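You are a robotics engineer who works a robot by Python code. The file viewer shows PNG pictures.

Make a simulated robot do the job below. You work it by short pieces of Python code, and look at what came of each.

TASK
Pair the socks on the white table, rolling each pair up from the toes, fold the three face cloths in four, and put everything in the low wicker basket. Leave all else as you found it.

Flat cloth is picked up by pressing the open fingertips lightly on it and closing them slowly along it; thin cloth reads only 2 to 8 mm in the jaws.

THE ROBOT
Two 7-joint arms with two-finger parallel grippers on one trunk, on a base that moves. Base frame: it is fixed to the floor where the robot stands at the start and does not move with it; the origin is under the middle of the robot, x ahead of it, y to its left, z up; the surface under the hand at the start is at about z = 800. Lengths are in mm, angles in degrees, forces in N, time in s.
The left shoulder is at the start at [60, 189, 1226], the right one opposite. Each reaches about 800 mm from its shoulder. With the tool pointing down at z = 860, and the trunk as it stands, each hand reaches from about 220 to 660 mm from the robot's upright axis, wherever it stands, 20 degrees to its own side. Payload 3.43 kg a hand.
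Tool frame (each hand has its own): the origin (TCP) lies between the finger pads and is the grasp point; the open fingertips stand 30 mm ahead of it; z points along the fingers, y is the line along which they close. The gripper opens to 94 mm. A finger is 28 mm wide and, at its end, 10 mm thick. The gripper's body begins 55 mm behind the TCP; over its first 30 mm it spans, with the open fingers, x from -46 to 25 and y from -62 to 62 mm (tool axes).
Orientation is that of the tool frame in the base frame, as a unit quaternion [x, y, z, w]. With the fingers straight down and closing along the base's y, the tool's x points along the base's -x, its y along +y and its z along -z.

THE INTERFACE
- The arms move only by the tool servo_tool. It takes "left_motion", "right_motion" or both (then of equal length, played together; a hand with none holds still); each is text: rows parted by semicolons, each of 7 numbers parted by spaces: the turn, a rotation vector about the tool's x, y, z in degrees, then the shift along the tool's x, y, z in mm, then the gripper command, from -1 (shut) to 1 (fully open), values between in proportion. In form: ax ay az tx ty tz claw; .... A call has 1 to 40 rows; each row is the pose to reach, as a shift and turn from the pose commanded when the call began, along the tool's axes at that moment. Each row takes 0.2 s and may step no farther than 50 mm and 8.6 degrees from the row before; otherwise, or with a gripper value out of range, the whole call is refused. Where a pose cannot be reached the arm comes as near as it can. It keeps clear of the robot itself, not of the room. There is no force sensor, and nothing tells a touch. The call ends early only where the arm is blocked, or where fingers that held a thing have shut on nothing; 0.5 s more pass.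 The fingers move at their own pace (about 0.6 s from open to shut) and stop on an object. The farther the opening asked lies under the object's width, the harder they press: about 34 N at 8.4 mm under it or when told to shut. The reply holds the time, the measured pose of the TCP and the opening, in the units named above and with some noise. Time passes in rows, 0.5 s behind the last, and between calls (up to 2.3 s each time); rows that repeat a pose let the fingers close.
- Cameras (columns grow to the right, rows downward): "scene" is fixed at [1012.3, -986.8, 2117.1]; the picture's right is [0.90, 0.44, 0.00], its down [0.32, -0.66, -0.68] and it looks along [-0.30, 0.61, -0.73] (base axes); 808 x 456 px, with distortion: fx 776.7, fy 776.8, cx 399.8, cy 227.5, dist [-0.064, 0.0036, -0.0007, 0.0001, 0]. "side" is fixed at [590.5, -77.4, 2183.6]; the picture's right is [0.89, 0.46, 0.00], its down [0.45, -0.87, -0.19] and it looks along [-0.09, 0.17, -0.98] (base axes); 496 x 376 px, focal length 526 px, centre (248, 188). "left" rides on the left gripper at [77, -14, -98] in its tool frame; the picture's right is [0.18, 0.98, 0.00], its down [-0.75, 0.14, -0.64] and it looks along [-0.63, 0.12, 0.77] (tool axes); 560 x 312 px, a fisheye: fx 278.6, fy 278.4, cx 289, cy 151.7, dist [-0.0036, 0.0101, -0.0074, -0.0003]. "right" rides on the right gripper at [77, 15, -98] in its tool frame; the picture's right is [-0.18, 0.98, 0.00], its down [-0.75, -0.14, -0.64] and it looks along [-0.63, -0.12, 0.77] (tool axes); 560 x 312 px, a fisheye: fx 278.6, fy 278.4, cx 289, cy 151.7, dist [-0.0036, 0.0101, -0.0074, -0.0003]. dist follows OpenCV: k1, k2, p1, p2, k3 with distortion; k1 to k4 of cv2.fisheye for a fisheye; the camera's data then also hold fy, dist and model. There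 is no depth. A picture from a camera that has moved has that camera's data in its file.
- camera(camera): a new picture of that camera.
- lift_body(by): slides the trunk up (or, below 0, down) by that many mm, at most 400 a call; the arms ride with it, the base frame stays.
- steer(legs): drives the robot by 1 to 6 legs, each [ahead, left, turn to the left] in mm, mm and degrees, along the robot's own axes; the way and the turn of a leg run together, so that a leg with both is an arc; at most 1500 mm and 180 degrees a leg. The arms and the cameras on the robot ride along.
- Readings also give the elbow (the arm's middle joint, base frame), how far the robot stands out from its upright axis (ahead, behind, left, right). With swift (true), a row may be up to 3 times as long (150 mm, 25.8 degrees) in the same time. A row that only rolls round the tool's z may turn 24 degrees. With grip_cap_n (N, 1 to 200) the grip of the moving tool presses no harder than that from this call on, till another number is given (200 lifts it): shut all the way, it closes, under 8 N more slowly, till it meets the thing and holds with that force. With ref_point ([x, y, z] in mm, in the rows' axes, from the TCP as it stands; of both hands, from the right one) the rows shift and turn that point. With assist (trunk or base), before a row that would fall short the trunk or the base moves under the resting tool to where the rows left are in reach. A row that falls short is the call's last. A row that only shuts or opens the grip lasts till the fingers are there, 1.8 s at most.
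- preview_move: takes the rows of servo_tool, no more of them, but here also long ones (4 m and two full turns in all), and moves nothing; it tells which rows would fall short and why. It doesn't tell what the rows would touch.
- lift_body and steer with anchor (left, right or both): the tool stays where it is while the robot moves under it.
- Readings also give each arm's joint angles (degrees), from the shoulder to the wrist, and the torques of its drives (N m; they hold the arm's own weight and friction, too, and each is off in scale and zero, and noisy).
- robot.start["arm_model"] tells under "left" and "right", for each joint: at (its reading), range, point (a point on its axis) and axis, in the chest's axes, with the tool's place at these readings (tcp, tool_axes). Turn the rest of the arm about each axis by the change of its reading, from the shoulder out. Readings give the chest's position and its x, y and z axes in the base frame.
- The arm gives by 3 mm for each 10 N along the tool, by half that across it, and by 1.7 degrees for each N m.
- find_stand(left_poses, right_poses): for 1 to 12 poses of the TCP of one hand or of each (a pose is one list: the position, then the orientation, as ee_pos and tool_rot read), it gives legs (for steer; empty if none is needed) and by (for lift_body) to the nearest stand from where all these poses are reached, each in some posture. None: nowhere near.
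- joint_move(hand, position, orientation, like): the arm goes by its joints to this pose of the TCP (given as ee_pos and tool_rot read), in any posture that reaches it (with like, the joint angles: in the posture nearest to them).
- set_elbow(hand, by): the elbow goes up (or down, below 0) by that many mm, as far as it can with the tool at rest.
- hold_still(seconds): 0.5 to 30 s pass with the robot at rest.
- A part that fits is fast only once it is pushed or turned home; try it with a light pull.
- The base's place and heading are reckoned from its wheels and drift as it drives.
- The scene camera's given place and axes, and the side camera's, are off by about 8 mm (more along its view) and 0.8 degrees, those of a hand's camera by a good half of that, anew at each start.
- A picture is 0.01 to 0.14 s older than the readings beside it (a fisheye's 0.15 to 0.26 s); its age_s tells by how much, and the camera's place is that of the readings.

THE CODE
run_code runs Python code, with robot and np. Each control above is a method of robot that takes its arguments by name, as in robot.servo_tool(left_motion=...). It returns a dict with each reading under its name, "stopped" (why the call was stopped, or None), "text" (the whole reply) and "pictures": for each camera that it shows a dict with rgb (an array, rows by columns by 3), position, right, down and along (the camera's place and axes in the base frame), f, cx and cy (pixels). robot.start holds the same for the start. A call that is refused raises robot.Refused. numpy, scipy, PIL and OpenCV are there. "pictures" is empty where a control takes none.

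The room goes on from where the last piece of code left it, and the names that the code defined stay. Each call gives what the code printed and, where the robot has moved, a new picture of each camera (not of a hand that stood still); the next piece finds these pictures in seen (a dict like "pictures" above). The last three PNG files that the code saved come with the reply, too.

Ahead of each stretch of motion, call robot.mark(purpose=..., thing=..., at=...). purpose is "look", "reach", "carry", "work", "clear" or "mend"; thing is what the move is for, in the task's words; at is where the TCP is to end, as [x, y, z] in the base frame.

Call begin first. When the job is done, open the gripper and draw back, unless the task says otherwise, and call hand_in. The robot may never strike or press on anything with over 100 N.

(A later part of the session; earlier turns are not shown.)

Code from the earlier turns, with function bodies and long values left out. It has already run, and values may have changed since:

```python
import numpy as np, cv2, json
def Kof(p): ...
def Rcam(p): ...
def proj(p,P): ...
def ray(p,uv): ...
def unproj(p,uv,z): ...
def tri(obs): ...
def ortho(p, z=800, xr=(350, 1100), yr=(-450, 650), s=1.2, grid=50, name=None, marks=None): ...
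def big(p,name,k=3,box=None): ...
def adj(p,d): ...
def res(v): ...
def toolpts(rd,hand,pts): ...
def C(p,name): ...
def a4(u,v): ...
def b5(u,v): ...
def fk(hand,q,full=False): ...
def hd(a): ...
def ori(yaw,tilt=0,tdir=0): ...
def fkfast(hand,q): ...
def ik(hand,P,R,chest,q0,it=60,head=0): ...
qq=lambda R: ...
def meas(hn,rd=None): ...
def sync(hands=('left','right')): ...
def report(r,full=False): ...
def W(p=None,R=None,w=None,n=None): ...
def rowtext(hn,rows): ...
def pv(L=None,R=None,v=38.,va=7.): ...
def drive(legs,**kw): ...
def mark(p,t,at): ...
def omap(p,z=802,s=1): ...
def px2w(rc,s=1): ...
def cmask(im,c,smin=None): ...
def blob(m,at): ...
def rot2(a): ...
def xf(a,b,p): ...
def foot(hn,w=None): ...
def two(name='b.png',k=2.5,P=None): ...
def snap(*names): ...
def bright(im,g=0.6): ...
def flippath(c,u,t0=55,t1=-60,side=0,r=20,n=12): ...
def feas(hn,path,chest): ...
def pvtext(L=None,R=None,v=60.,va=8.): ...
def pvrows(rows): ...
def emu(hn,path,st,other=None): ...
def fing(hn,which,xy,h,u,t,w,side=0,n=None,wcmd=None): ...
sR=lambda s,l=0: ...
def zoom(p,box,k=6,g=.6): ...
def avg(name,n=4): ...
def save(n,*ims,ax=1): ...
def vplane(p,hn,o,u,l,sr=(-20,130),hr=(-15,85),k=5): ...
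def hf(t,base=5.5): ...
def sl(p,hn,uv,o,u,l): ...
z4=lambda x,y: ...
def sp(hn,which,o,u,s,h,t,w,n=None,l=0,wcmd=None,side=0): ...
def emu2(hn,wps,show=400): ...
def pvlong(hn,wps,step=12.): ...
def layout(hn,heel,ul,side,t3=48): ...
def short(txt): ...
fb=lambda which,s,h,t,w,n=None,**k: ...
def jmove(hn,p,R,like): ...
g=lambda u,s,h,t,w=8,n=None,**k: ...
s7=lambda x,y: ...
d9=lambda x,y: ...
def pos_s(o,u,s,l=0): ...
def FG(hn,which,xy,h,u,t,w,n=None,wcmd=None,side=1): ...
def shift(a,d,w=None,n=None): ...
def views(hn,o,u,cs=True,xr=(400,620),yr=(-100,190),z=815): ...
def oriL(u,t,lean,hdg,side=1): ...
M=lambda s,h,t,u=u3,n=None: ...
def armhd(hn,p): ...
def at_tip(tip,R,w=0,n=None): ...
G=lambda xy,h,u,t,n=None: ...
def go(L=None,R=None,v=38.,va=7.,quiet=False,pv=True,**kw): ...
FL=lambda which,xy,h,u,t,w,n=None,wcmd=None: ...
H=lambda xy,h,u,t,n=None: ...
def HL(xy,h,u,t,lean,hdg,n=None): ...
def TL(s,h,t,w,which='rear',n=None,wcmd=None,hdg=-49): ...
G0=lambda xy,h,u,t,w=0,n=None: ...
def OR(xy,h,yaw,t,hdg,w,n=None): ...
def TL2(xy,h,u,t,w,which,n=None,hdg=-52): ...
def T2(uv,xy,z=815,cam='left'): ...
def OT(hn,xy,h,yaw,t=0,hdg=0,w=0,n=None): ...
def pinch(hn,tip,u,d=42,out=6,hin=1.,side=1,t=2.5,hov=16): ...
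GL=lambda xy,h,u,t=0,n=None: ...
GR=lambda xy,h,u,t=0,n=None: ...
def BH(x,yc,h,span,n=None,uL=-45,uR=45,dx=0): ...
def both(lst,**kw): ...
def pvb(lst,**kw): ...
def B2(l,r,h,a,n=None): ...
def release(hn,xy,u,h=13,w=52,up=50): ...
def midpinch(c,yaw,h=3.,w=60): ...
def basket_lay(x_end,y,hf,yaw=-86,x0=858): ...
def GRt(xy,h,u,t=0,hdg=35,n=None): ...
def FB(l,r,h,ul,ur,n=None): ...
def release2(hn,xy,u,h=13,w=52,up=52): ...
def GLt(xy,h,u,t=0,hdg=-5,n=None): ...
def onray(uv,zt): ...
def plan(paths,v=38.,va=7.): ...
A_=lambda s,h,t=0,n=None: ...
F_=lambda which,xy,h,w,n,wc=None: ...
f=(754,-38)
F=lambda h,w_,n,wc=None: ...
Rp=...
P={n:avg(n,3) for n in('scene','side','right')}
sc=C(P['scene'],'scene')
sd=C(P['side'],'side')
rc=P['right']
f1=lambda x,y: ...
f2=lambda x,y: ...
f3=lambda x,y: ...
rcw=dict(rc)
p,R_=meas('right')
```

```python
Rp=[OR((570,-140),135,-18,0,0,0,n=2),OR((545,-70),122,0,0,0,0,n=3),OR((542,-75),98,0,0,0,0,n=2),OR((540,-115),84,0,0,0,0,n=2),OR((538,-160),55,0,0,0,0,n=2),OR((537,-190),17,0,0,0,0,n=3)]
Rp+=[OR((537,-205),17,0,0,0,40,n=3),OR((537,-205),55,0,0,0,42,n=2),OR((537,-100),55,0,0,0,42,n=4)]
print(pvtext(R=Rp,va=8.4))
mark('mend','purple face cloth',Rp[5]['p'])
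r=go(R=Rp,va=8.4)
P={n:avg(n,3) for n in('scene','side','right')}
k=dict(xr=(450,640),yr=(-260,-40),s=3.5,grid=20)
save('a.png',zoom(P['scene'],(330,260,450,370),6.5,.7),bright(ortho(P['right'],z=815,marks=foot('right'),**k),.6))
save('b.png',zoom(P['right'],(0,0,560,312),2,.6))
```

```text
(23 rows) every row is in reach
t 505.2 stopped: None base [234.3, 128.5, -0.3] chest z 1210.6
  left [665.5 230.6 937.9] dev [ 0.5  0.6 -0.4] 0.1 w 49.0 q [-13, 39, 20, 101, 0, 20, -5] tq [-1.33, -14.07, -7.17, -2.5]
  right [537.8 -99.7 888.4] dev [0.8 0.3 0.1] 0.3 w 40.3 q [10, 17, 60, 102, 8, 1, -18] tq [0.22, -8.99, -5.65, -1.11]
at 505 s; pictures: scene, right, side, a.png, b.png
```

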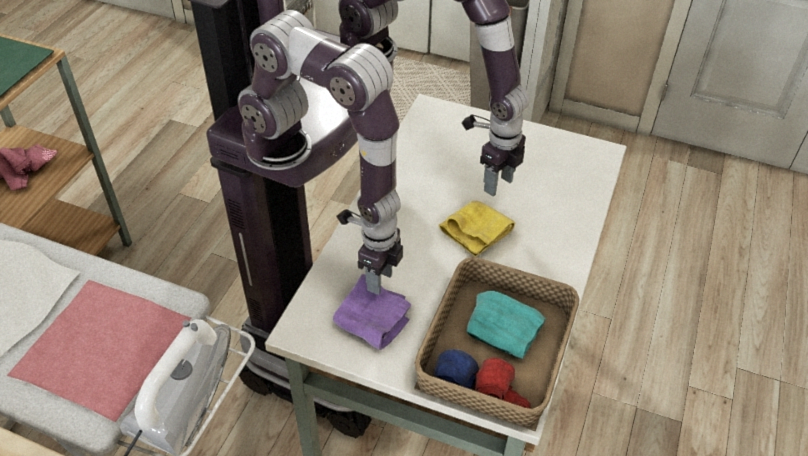

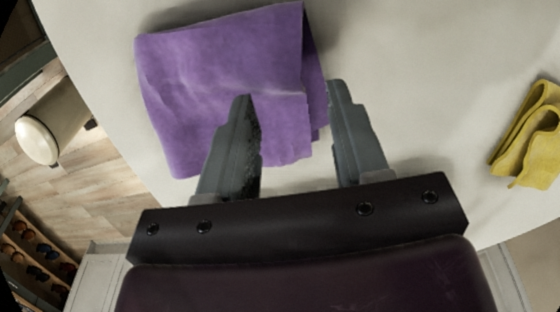

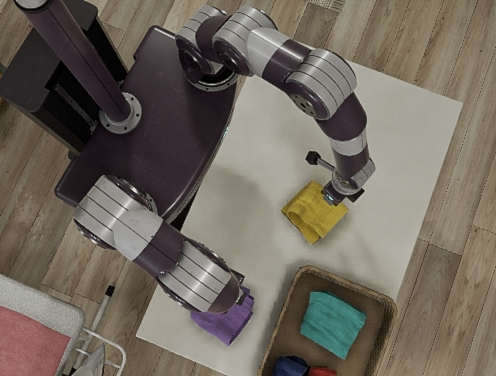

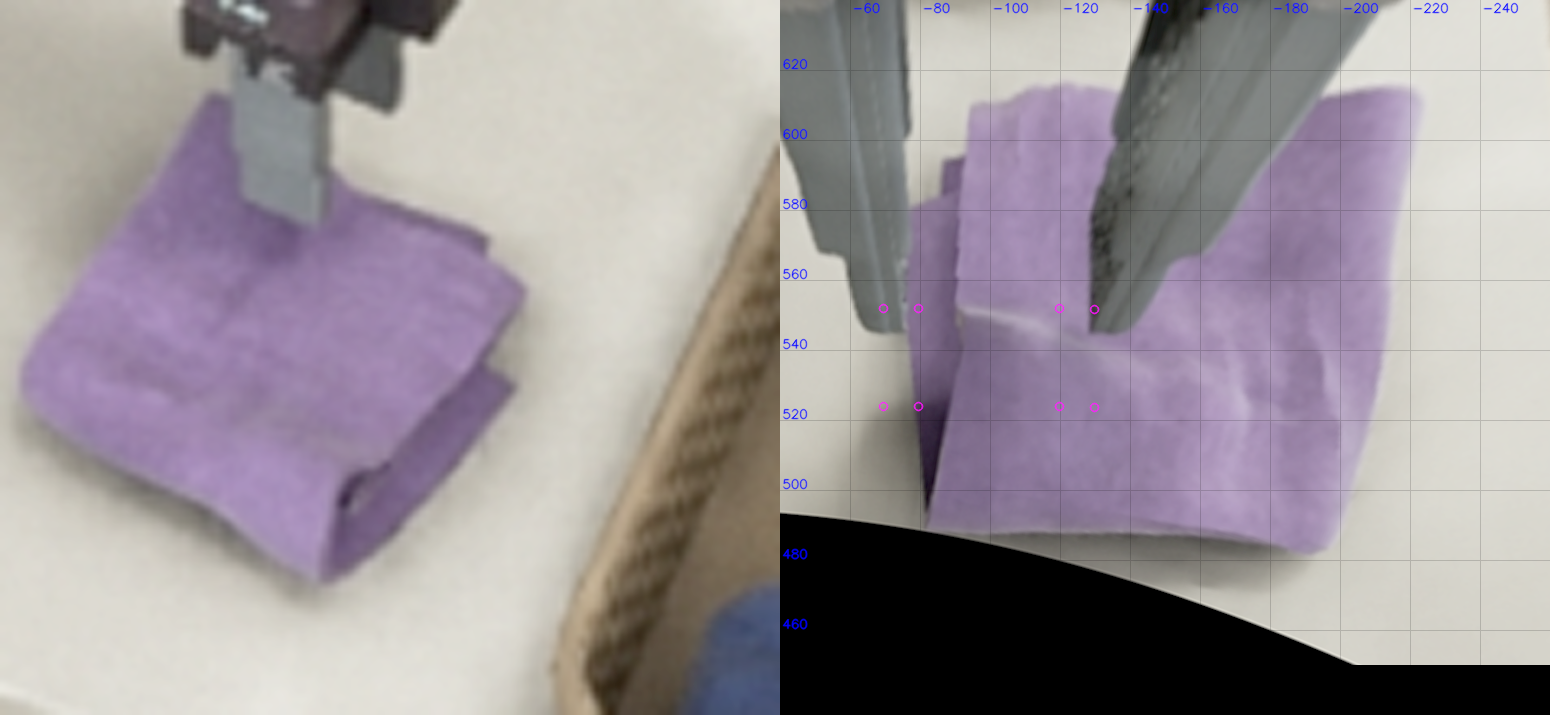

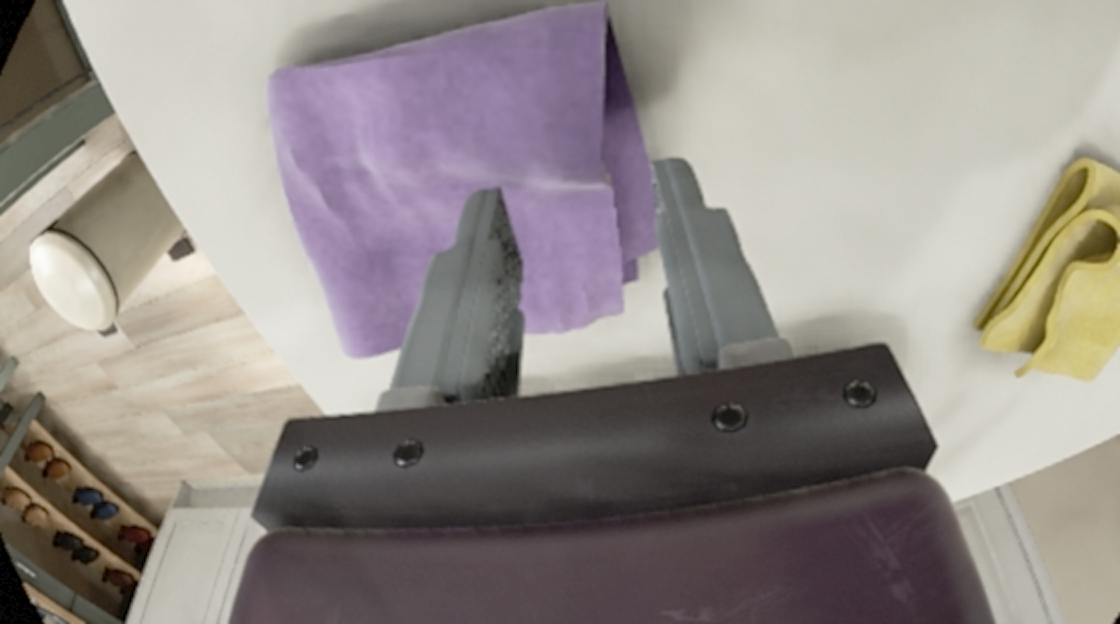

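```python
f=(558,-115); F=lambda h,w_,n,wc=None: fing('right','front',f,h,-90,4,w_,side=0,n=n,wcmd=wc)
Rp=[F(36,44,3),F(11,44,3),F(11,28,3),F(11.3,12,3),F(11.5,6,2,0),F(11.5,6,2,0)]
print(pvtext(R=Rp))
mark('mend','purple face cloth',Rp[-1]['p'])
r=go(R=Rp,grip_cap_n=13)
P={n:avg(n,2) for n in('scene','right')}
save('b.png',zoom(P['right'],(100,0,480,230),2.4,.6),zoom(P['scene'],(330,260,450,370),5.5,.7))
```

```text
(16 rows) every row is in reach
t 508.9 stopped: None base [234.3, 128.5, -0.3] chest z 1210.6
  left [665.3 230.6 937.9] dev [ 0.3  0.6 -0.4] 0.1 w 49.0 q [-13, 39, 20, 101, 0, 20, -5] tq [-1.32, -14.31, -7.61, -2.27]
  right [ 559.4 -109.2  845.8] dev [1.4 0.7 1.3] 0.4 w 2.6 q [8, 43, 36, 109, 24, -10, -32] tq [0.1, -9.47, -4.08, 0.26]
at 509 s; pictures: scene, right, side, b.png
```

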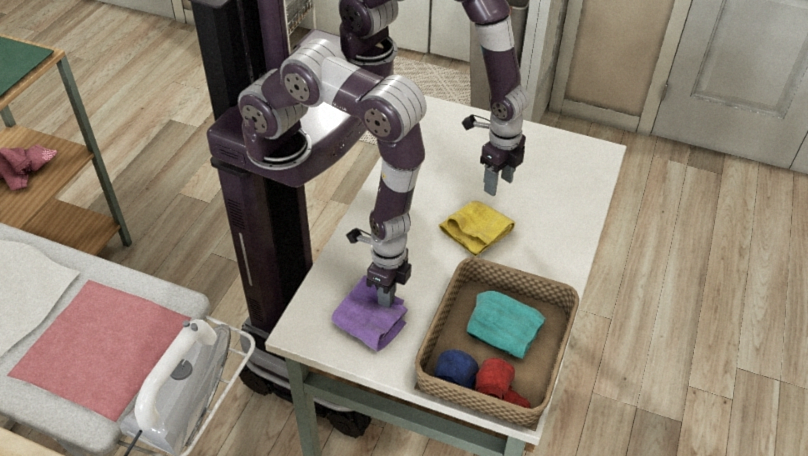

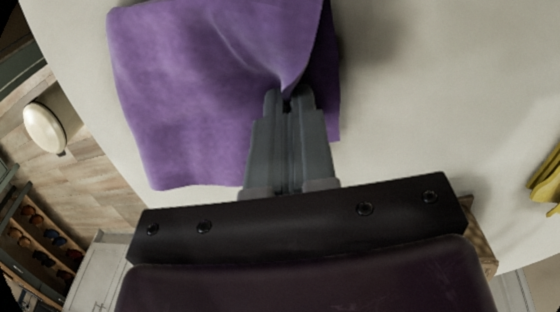

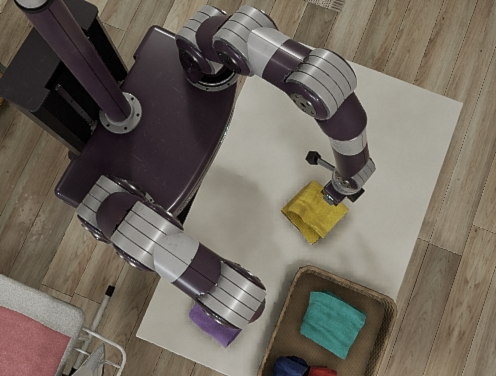

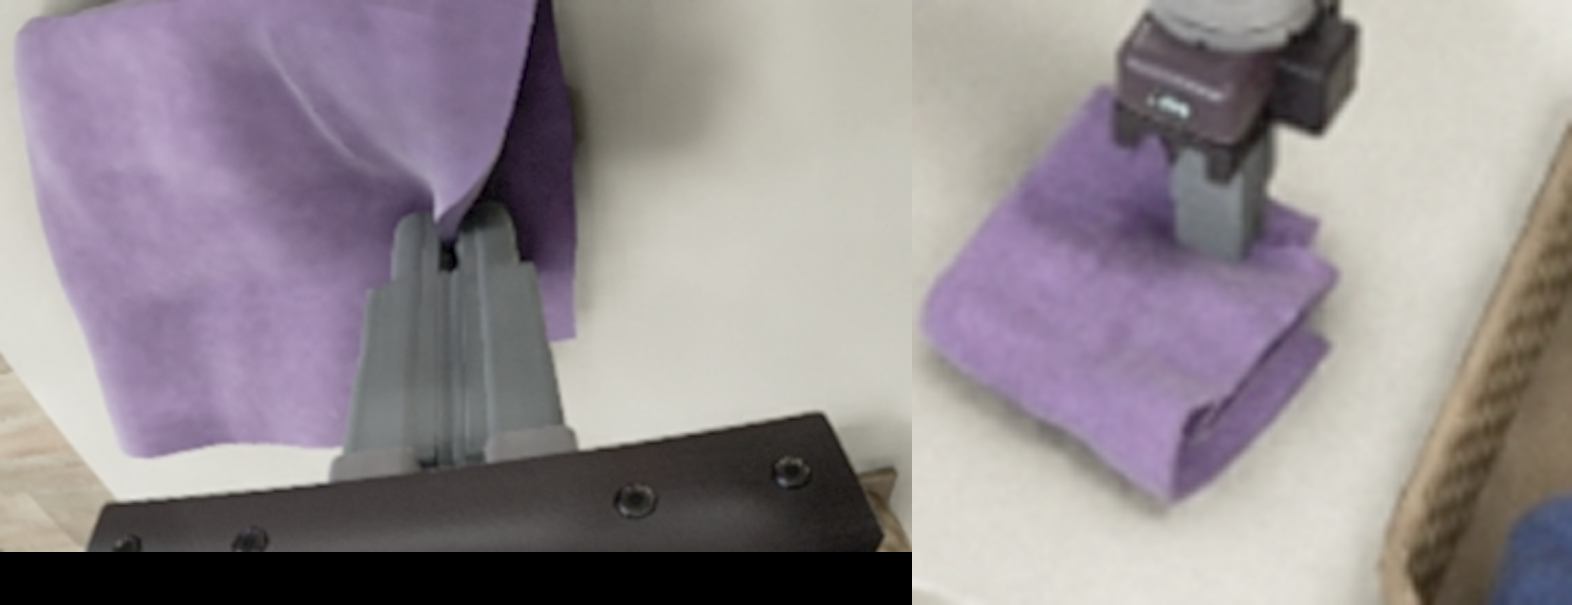

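```python
F=lambda h,w_,t,n,wc=None: fing('right','front',f,h,-90,t,w_,side=0,n=n,wcmd=wc)
Rp=[F(12,48,2,4),F(11,48,9,2),F(11,30,9,3),F(11.3,12,9,3),F(11.5,6,9,2,0),F(11.5,6,9,2,0)]
print(pvtext(R=Rp))
mark('mend','purple face cloth',Rp[-1]['p'])
r=go(R=Rp)
P={n:avg(n,2) for n in('scene','right')}
save('b.png',zoom(P['right'],(100,0,480,230),2.4,.6),zoom(P['scene'],(330,260,450,370),5.5,.7))
```

```text
(16 rows) every row is in reach
t 512.5 stopped: None base [234.3, 128.5, -0.3] chest z 1210.6
  left [665.4 230.7 937.9] dev [ 0.4  0.7 -0.4] 0.1 w 49.0 q [-13, 39, 20, 101, 0, 20, -5] tq [-1.43, -13.38, -7.11, -2.59]
  right [ 558.8 -106.9  844.7] dev [0.8 0.4 0.7] 0.2 w 6.1 q [4, 48, 28, 114, 39, -14, -42] tq [-0.24, -9.9, -4.94, 0.18]
at 513 s; pictures: scene, right, side, b.png
```

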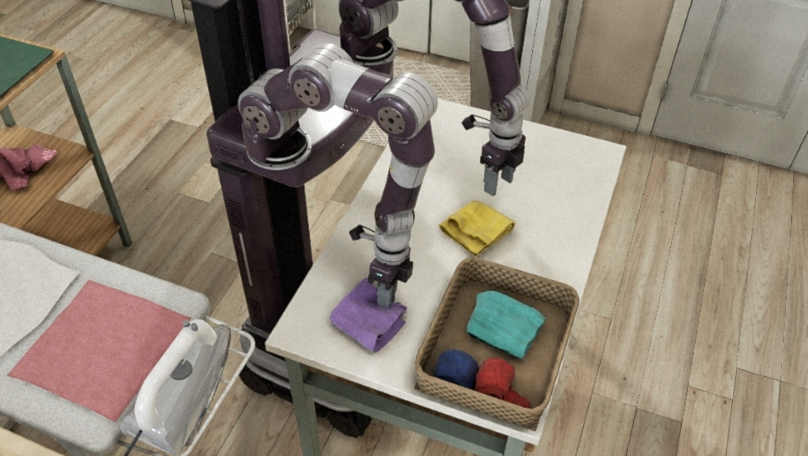

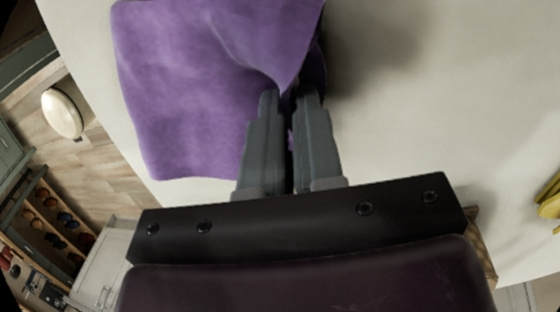

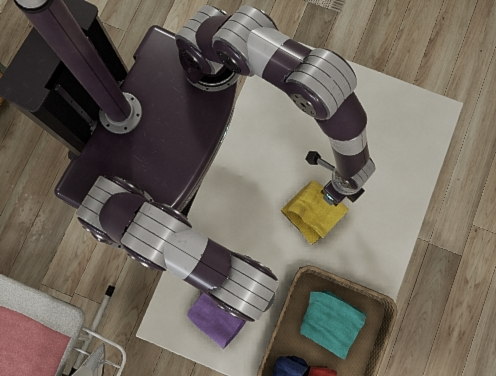

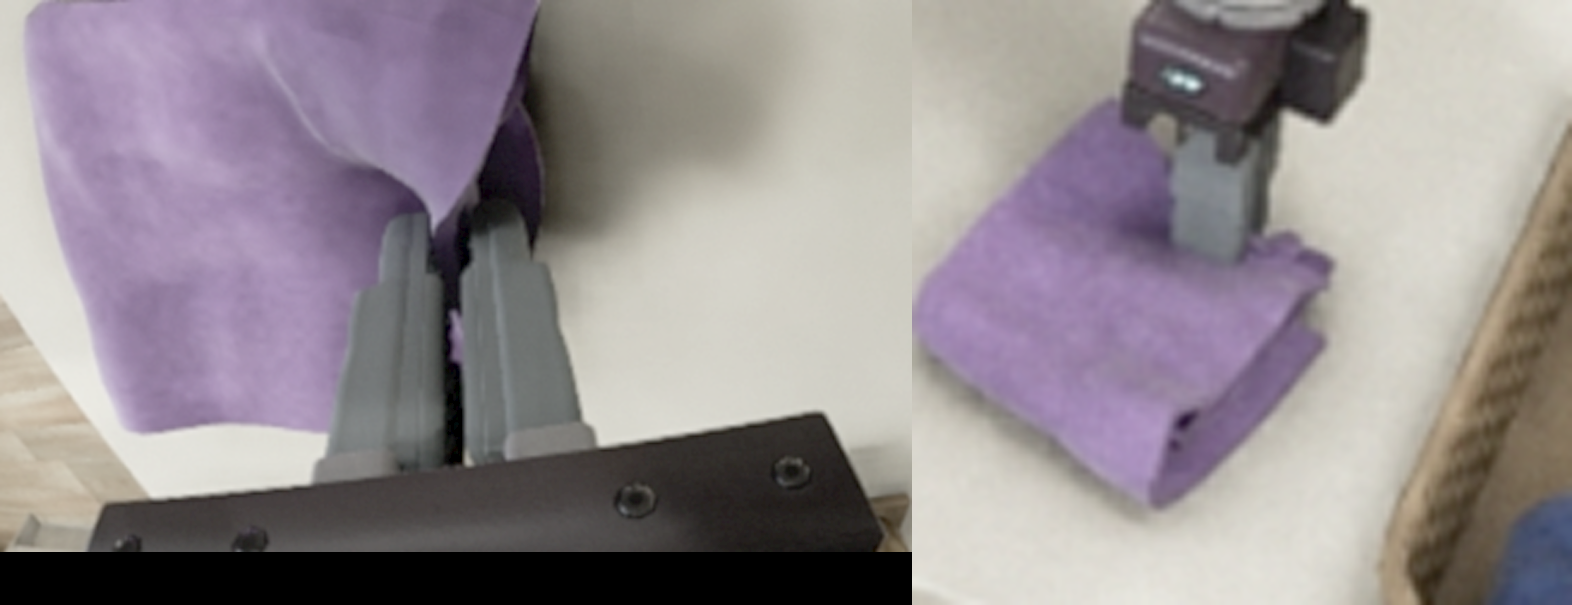

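```python
Rp=[OR((559,-114),40,0,4,-90,0,n=2),OR((568,-135),120,0,0,0,0,n=3),OR((585,-165),238,0,0,0,0,n=4)]
print(pvtext(R=Rp))
mark('mend','purple face cloth',Rp[-1]['p'])
r=go(R=Rp)
P={n:avg(n,2) for n in('scene','right','side')}
save('b.png',zoom(P['right'],(100,0,480,230),2.4,.6),zoom(P['scene'],(320,230,460,380),5,.7))
```

```text
(9 rows) right hand would fall short: row 5, 6, 7, 8, 9 (row 5: the arm can't take that pose from this posture; short by 16.0 mm and 1.0 degrees; another posture of the arm reaches the last pose; with assist the robot looks for a place from which the rows are in reach)
Traceback (most recent call last):
  File "code201", line 4, in <module>
    r=go(R=Rp)
  File "code79", line 8, in go
    if 'short' in t: raise RuntimeError('not moved (from row %d): '%a+t)
                     ^^^^^^^^^^^^^^^^^^^^^^^^^^^^^^^^^^^^^^^^^^^^^^^^^^^
RuntimeError: not moved (from row 0): right hand would fall short: row 5, 6, 7, 8, 9 (row 5: the arm can't take that pose from this posture; short by 16.0 mm and 1.0 degrees; another posture of the arm reaches the last pose; with assist the robot looks for a place from which the rows are in reach)
at 513 s; pictures: scene, side
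```

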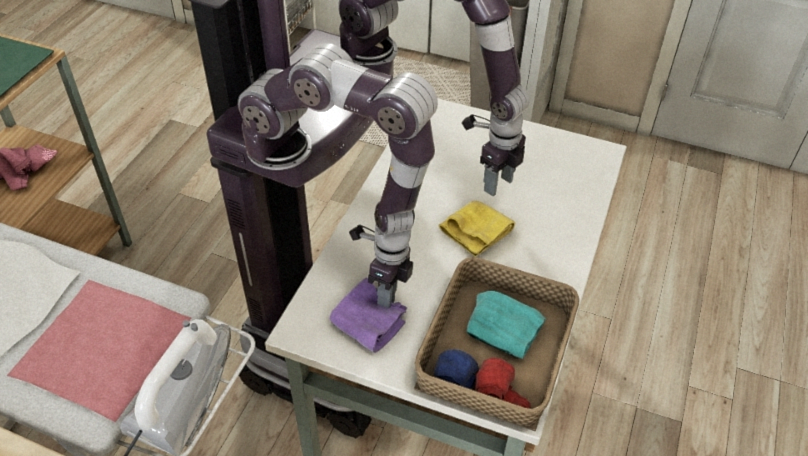

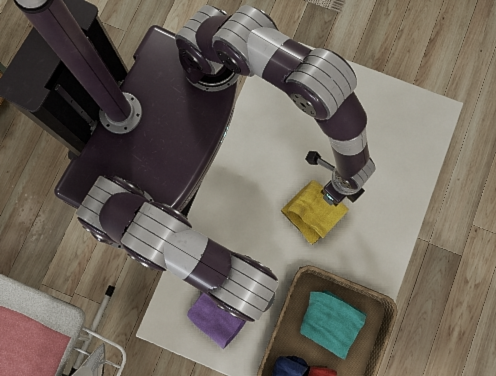

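```python
cands={'a':[OR((556,-112),22,0,0,0,0,n=3),OR((562,-125),75,0,0,0,0,n=3),OR((575,-150),160,0,0,0,0,n=3),OR((585,-165),238,0,0,0,0,n=3)],
       'b':[OR((556,-112),22,0,3,-11,0,n=3),OR((566,-125),75,0,14,-13,0,n=3),OR((580,-150),160,0,26,-17,0,n=3),OR((590,-165),238,0,36,-19,0,n=3)]}
for k_,Rp in cands.items():
    t_=pvtext(R=Rp); print(k_,t_)
    if 'short' not in t_: break
mark('mend','purple face cloth',Rp[-1]['p'])
r=go(R=Rp)
P={n:avg(n,2) for n in('scene','right','side')}
save('b.png',zoom(P['right'],(100,0,480,230),2.4,.6),zoom(P['scene'],(320,230,460,380),5,.7))
```

```text
a (12 rows) every row is in reach
t 516.2 stopped: None base [234.3, 128.5, -0.3] chest z 1206.8
  left [665.5 230.5 937.9] dev [ 0.5  0.5 -0.4] 0.1 w 49.0 q [-13, 40, 17, 103, 0, 20, -5] tq [-1.27, -13.93, -7.54, -2.64]
  right [ 585.2 -164.6 1070.8] dev [ 0.2  0.4 -0.5] 0.1 w 6.1 q [20, 8, 23, 116, 0, 33, -20] tq [0.93, -7.99, -6.47, -3.81]
at 517 s; pictures: scene, right, side, b.png
```

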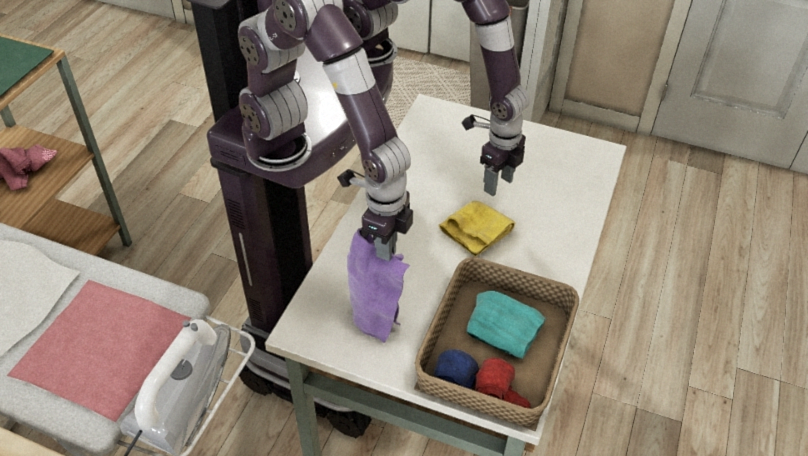

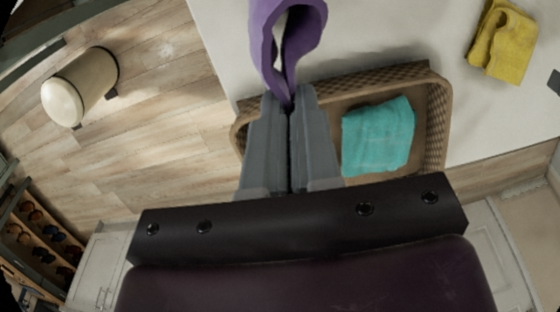

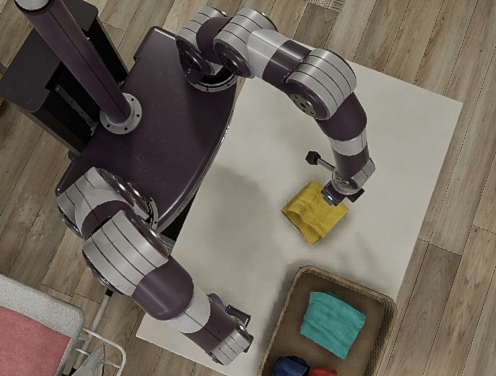

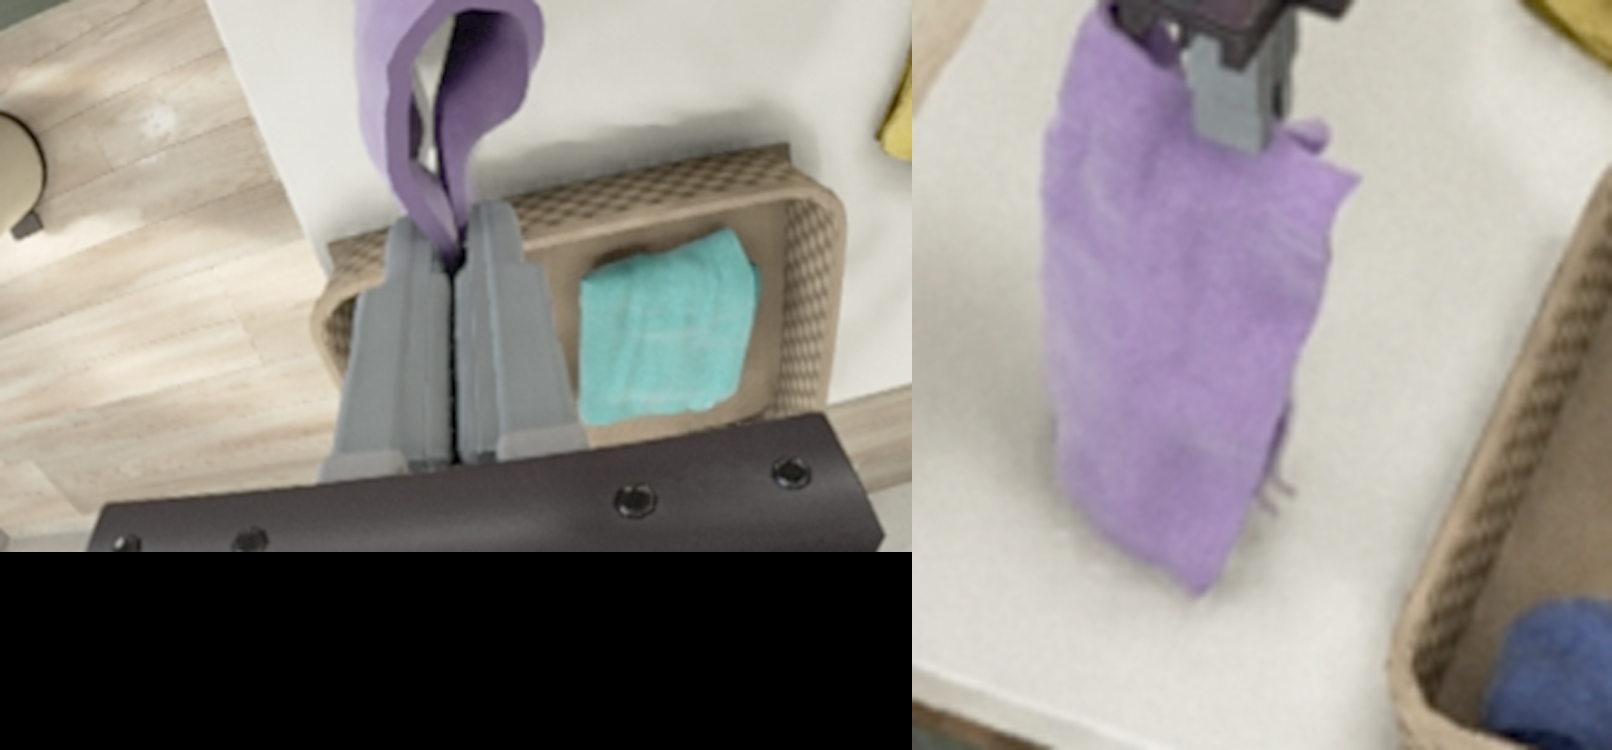

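```python
X=570
Rp=[OR((578,-100),240,0,0,0,0,n=3),OR((X,-62),228,0,0,0,0,n=2),OR((X,-75),208,0,0,0,0,n=2),OR((X,-125),182,0,0,0,0,n=2),OR((X,-175),146,0,0,0,0,n=2),OR((X,-208),108,0,0,0,0,n=3),OR((X,-170),92,0,0,0,0,n=3)]
print(pvtext(R=Rp))
mark('work','purple face cloth',Rp[-1]['p'])
r=go(R=Rp)
P={n:avg(n,3) for n in('scene','right','side')}
k=dict(xr=(460,660),yr=(-260,-20),s=3.3,grid=20)
save('a.png',zoom(P['scene'],(330,250,460,370),6,.7),bright(ortho(P['right'],z=809,marks=foot('right'),**k),.6))
save('b.png',zoom(P['right'],(0,0,560,312),1.6,.6),bright(ortho(C(P['side'],'side'),z=804,**k),.6))
```

```text
(17 rows) every row is in reach
t 523.8 stopped: None base [234.3, 128.5, -0.3] chest z 1206.8
  left [665.5 230.3 937.9] dev [ 0.5  0.3 -0.4] 0.1 w 49.0 q [-13, 40, 17, 103, 0, 20, -5] tq [-1.86, -14.06, -7.48, -2.69]
  right [ 570.6 -170.4  924.9] dev [ 0.6 -0.4 -0.4] 0.1 w 6.1 q [22, 25, 37, 109, 0, 8, -23] tq [-0.19, -9.73, -6.82, -1.98]
at 524 s; pictures: scene, right, side, a.png, b.png
```

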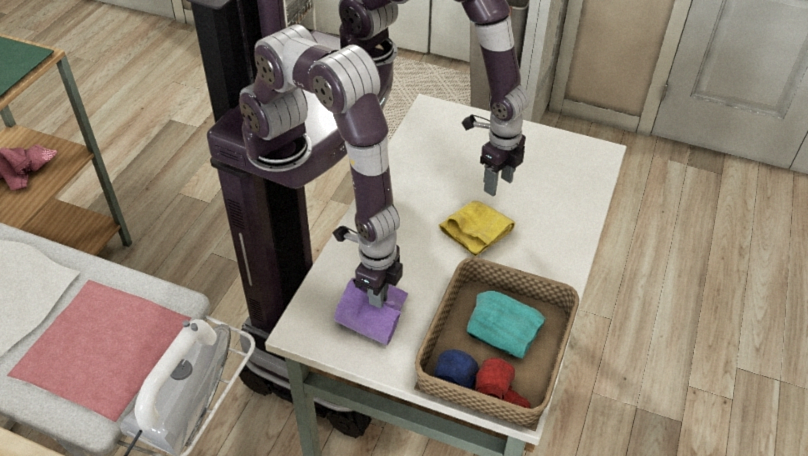

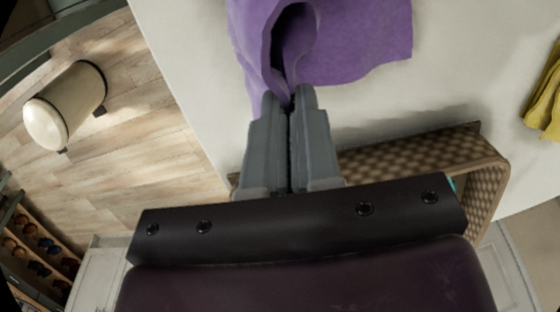

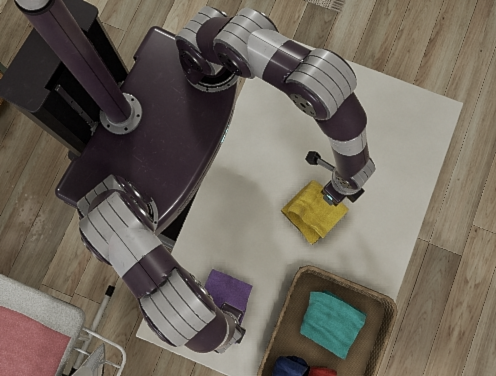

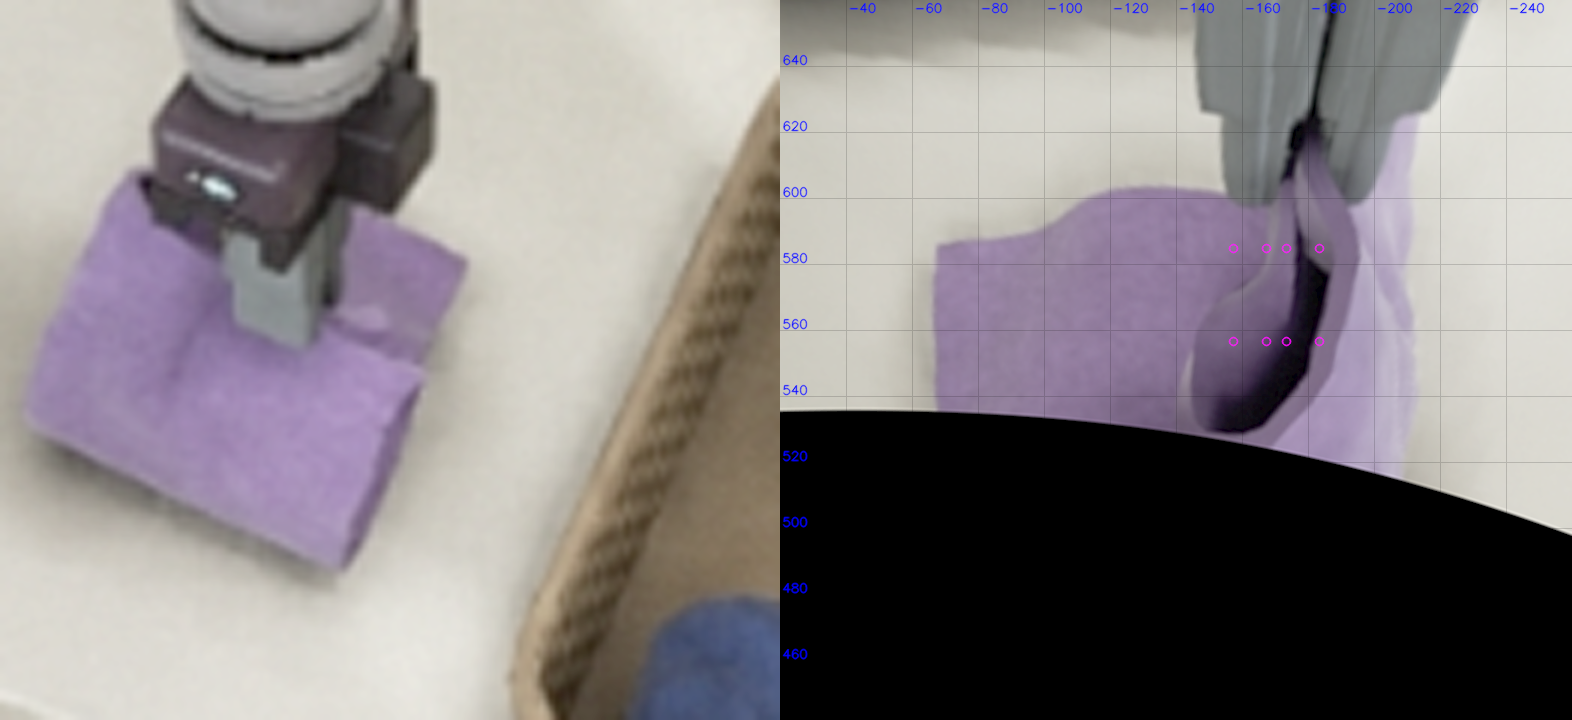

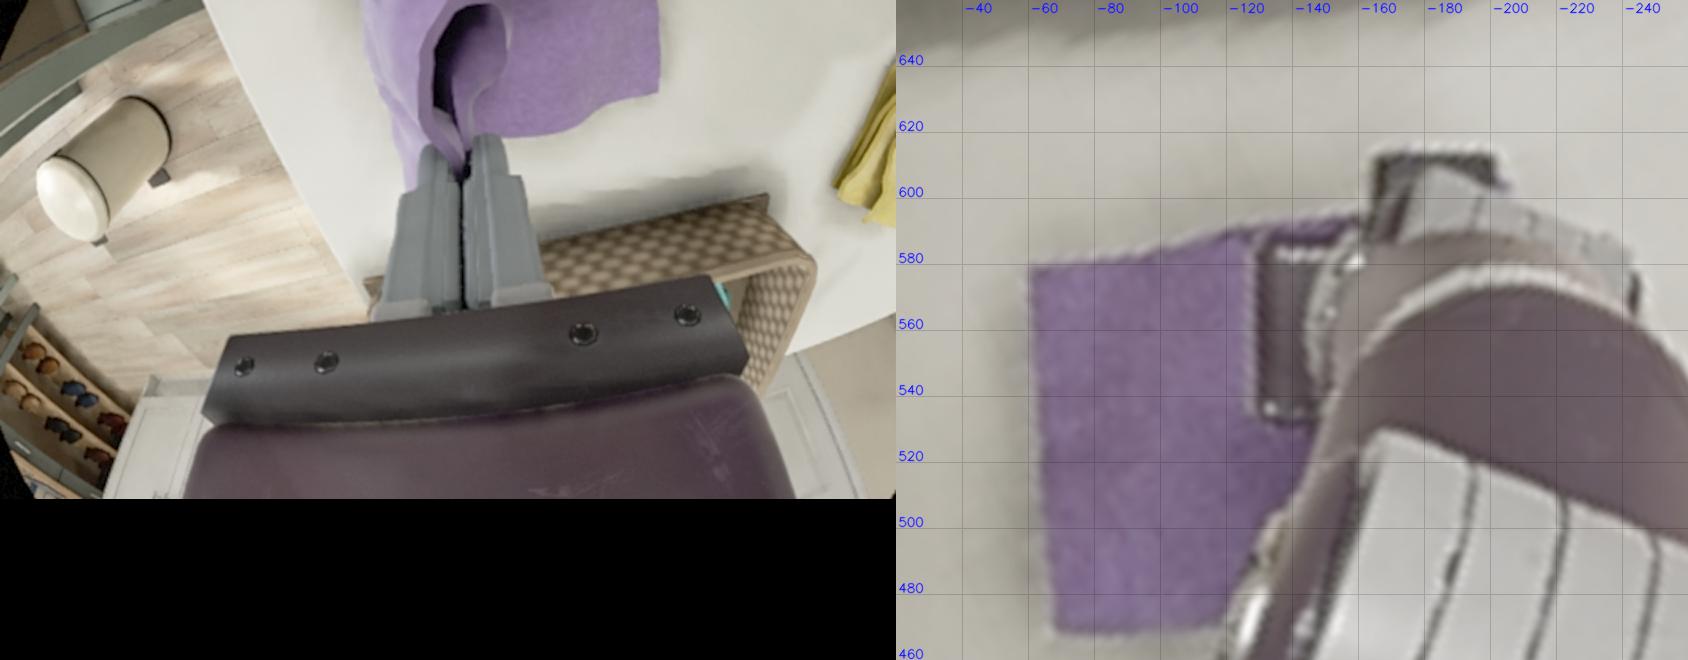

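```python
P={n:avg(n,12) for n in('scene','right','side')}
save('a.png',zoom(P['scene'],(372,276,422,350),11,.6),zoom(P['right'],(300,0,430,100),8,.5))
save('b.png',zoom(P['side'],(200,260,265,325),12,.5))
```

```text
at 524 s; pictures: a.png, b.png
```

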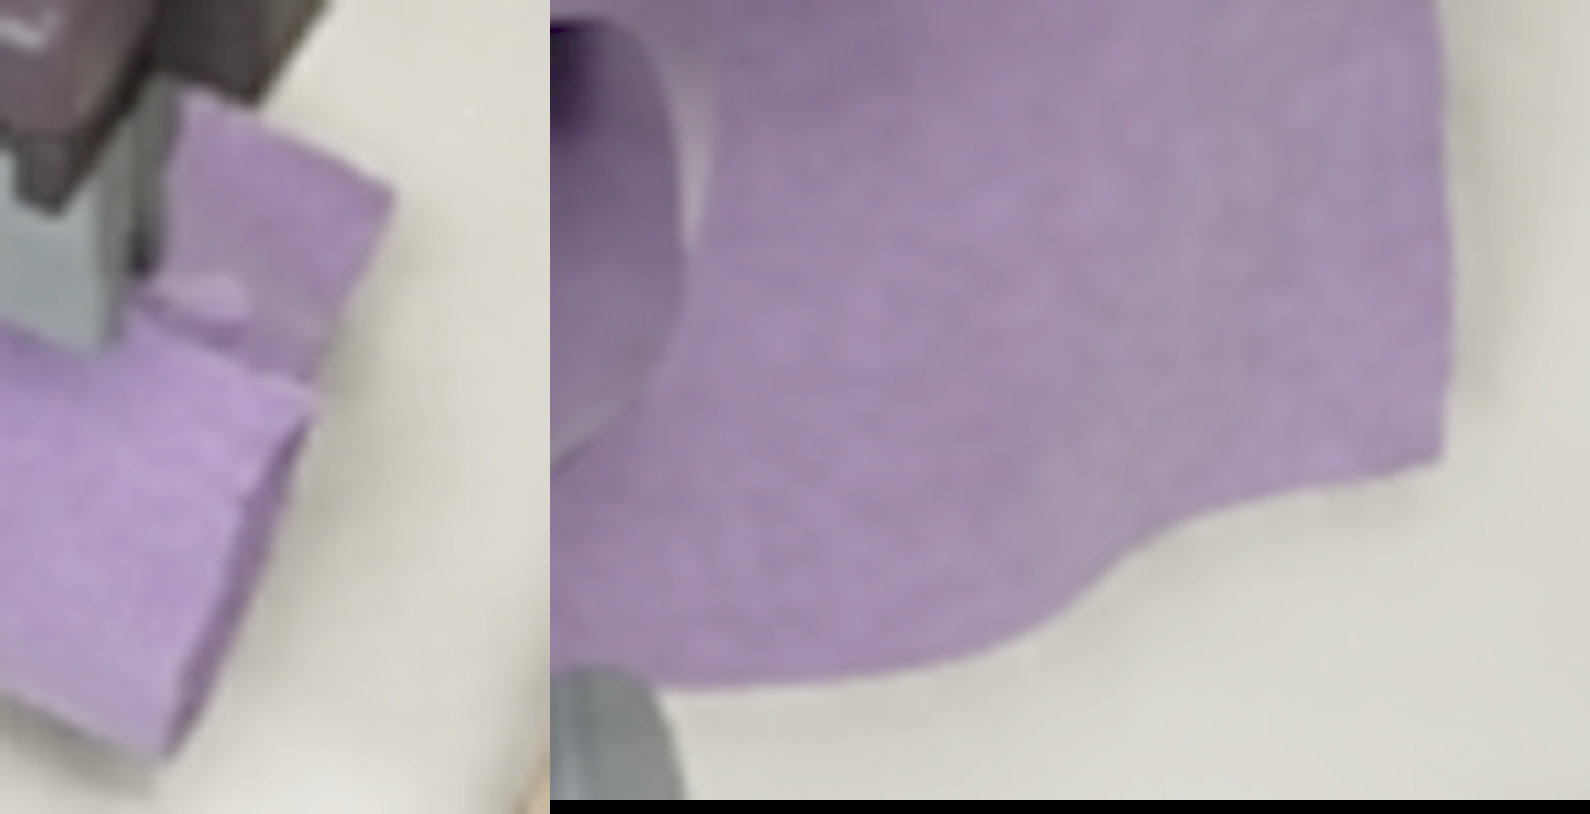

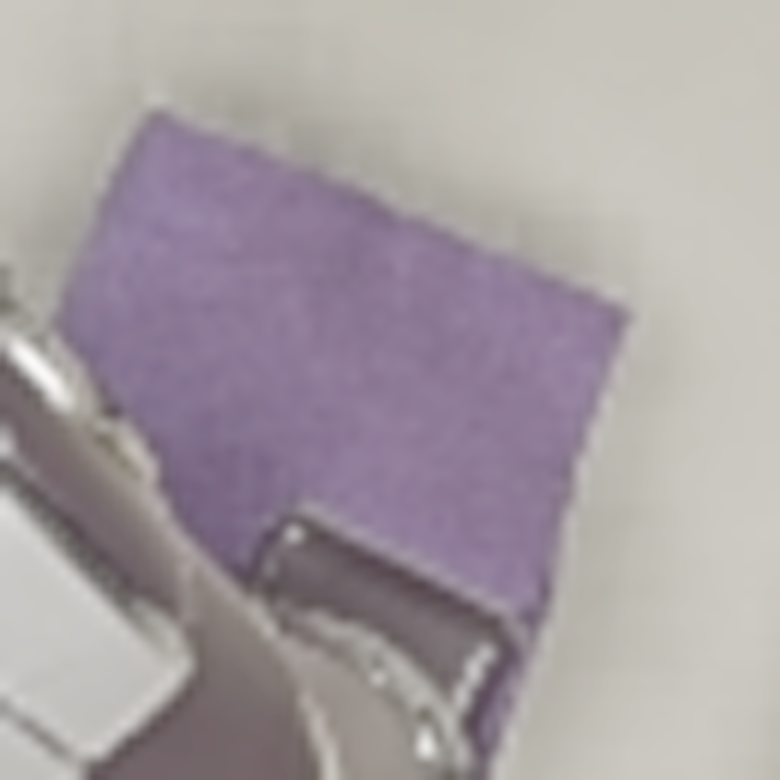

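```python
X=585
Rp=[OR((X-5,-140),170,0,0,0,0,n=3),OR((X,-60),235,0,0,0,0,n=3),OR((X,40),238,0,0,0,0,n=3),OR((X,48),212,0,0,0,0,n=2),OR((X,10),201,0,0,0,0,n=2),OR((X,-65),197,0,0,0,0,n=3)]
print(pvtext(R=Rp))
mark('mend','purple face cloth',Rp[-1]['p'])
r=go(R=Rp)
P={n:avg(n,3) for n in('scene','right','side')}
save('a.png',zoom(P['scene'],(350,190,480,330),5.5,.7),zoom(P['side'],(200,220,320,330),7,.6))
save('b.png',zoom(P['right'],(0,0,560,312),1.6,.6),zoom(P['left'],(0,0,560,312),1.4,.6))
```

```text
(16 rows) every row is in reach
t 527.5 stopped: None base [234.3, 128.5, -0.3] chest z 1206.8
  left [665.5 230.4 937.9] dev [ 0.5  0.4 -0.4] 0.1 w 49.0 q [-13, 40, 17, 103, 0, 20, -5] tq [-1.46, -13.84, -7.47, -2.69]
  right [ 584.8  -65.  1030.3] dev [-0.2  0.  -0. ] 0.3 w 6.1 q [1, 8, 29, 118, 1, 24, -2] tq [0.41, -7.88, -6.77, -3.12]
Traceback (most recent call last):
  File "code205", line 8, in <module>
    save('b.png',zoom(P['right'],(0,0,560,312),1.6,.6),zoom(P['left'],(0,0,560,312),1.4,.6))
                                                            ~^^^^^^^^
KeyError: 'left'
at 528 s; pictures: scene, right, side, a.png
```

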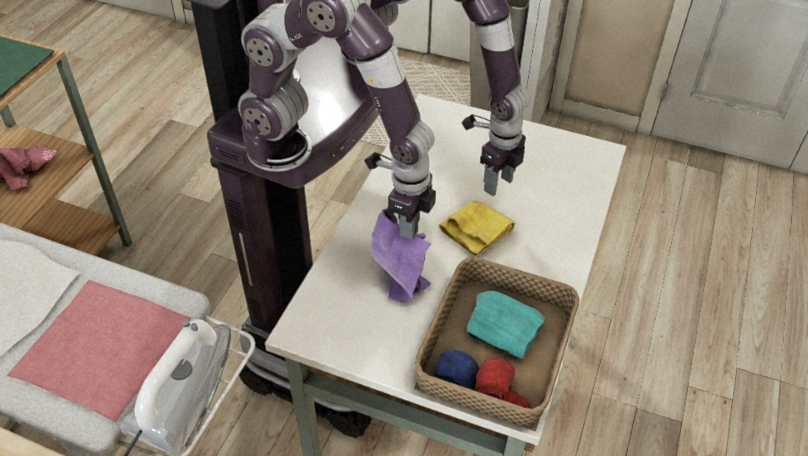

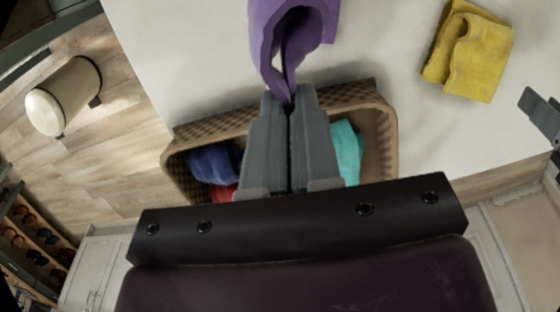

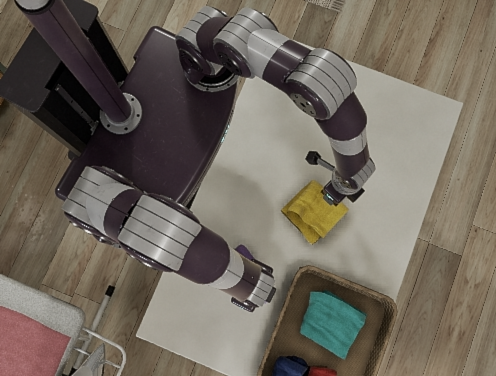

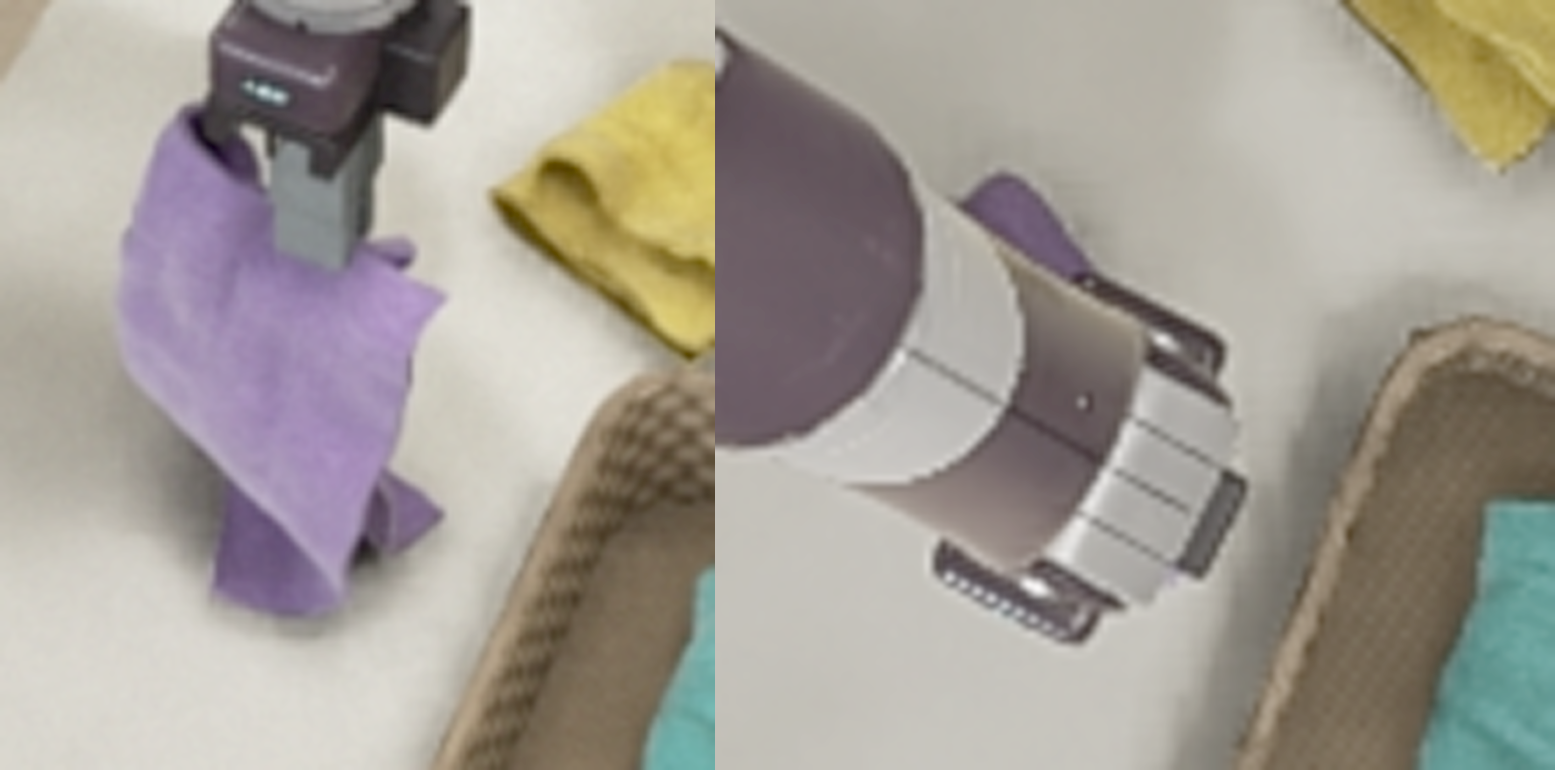

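```python
Rp=[OR((590,-75),250,-15,2,0,0,n=2),OR((635,-100),298,-55,12,-6,0,n=3),OR((715,-112),300,-86,20,-7,0,n=3)]
print(pvtext(R=Rp,va=8.4))
mark('mend','purple face cloth',Rp[-1]['p'])
r=go(R=Rp,va=8.4)
```

```text
(12 rows) every row is in reach
t 531.2 stopped: None base [234.3, 128.5, -0.3] chest z 1206.8
  left [665.1 230.6 938.1] dev [ 0.1  0.6 -0.2] 0.2 w 49.0 q [-13, 40, 17, 103, 0, 20, -5] tq [-1.42, -13.99, -7.12, -2.53]
  right [ 705.8 -110.4 1132.2] dev [1.  0.3 0.7] 0.2 w 6.4 q [7, 8, 20, 106, 0, 26, 78] tq [0.69, -9.63, -7.86, -5.14]
at 531 s; pictures: scene, right, side
```

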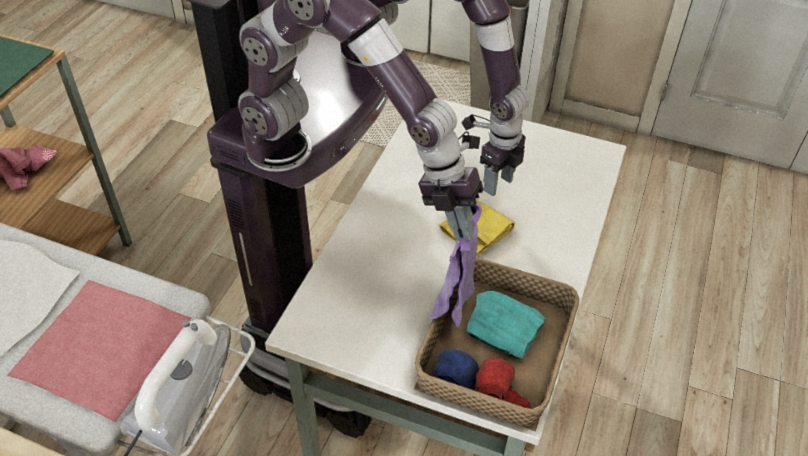

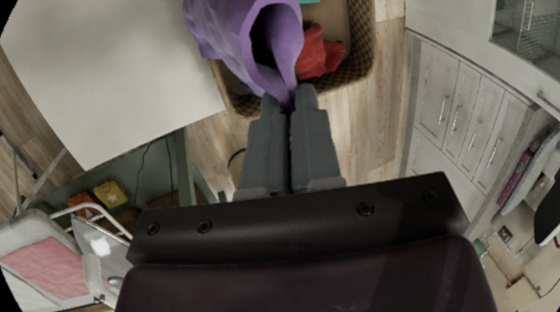

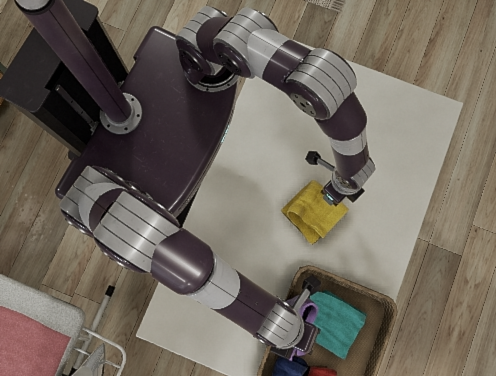

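```python
P={n:avg(n,3) for n in('scene','right','side')}
save('a.png',zoom(P['scene'],(400,200,560,380),4.5,.7),zoom(P['side'],(250,250,400,376),5.5,.6))
```

```text
at 533 s; pictures: a.png
```

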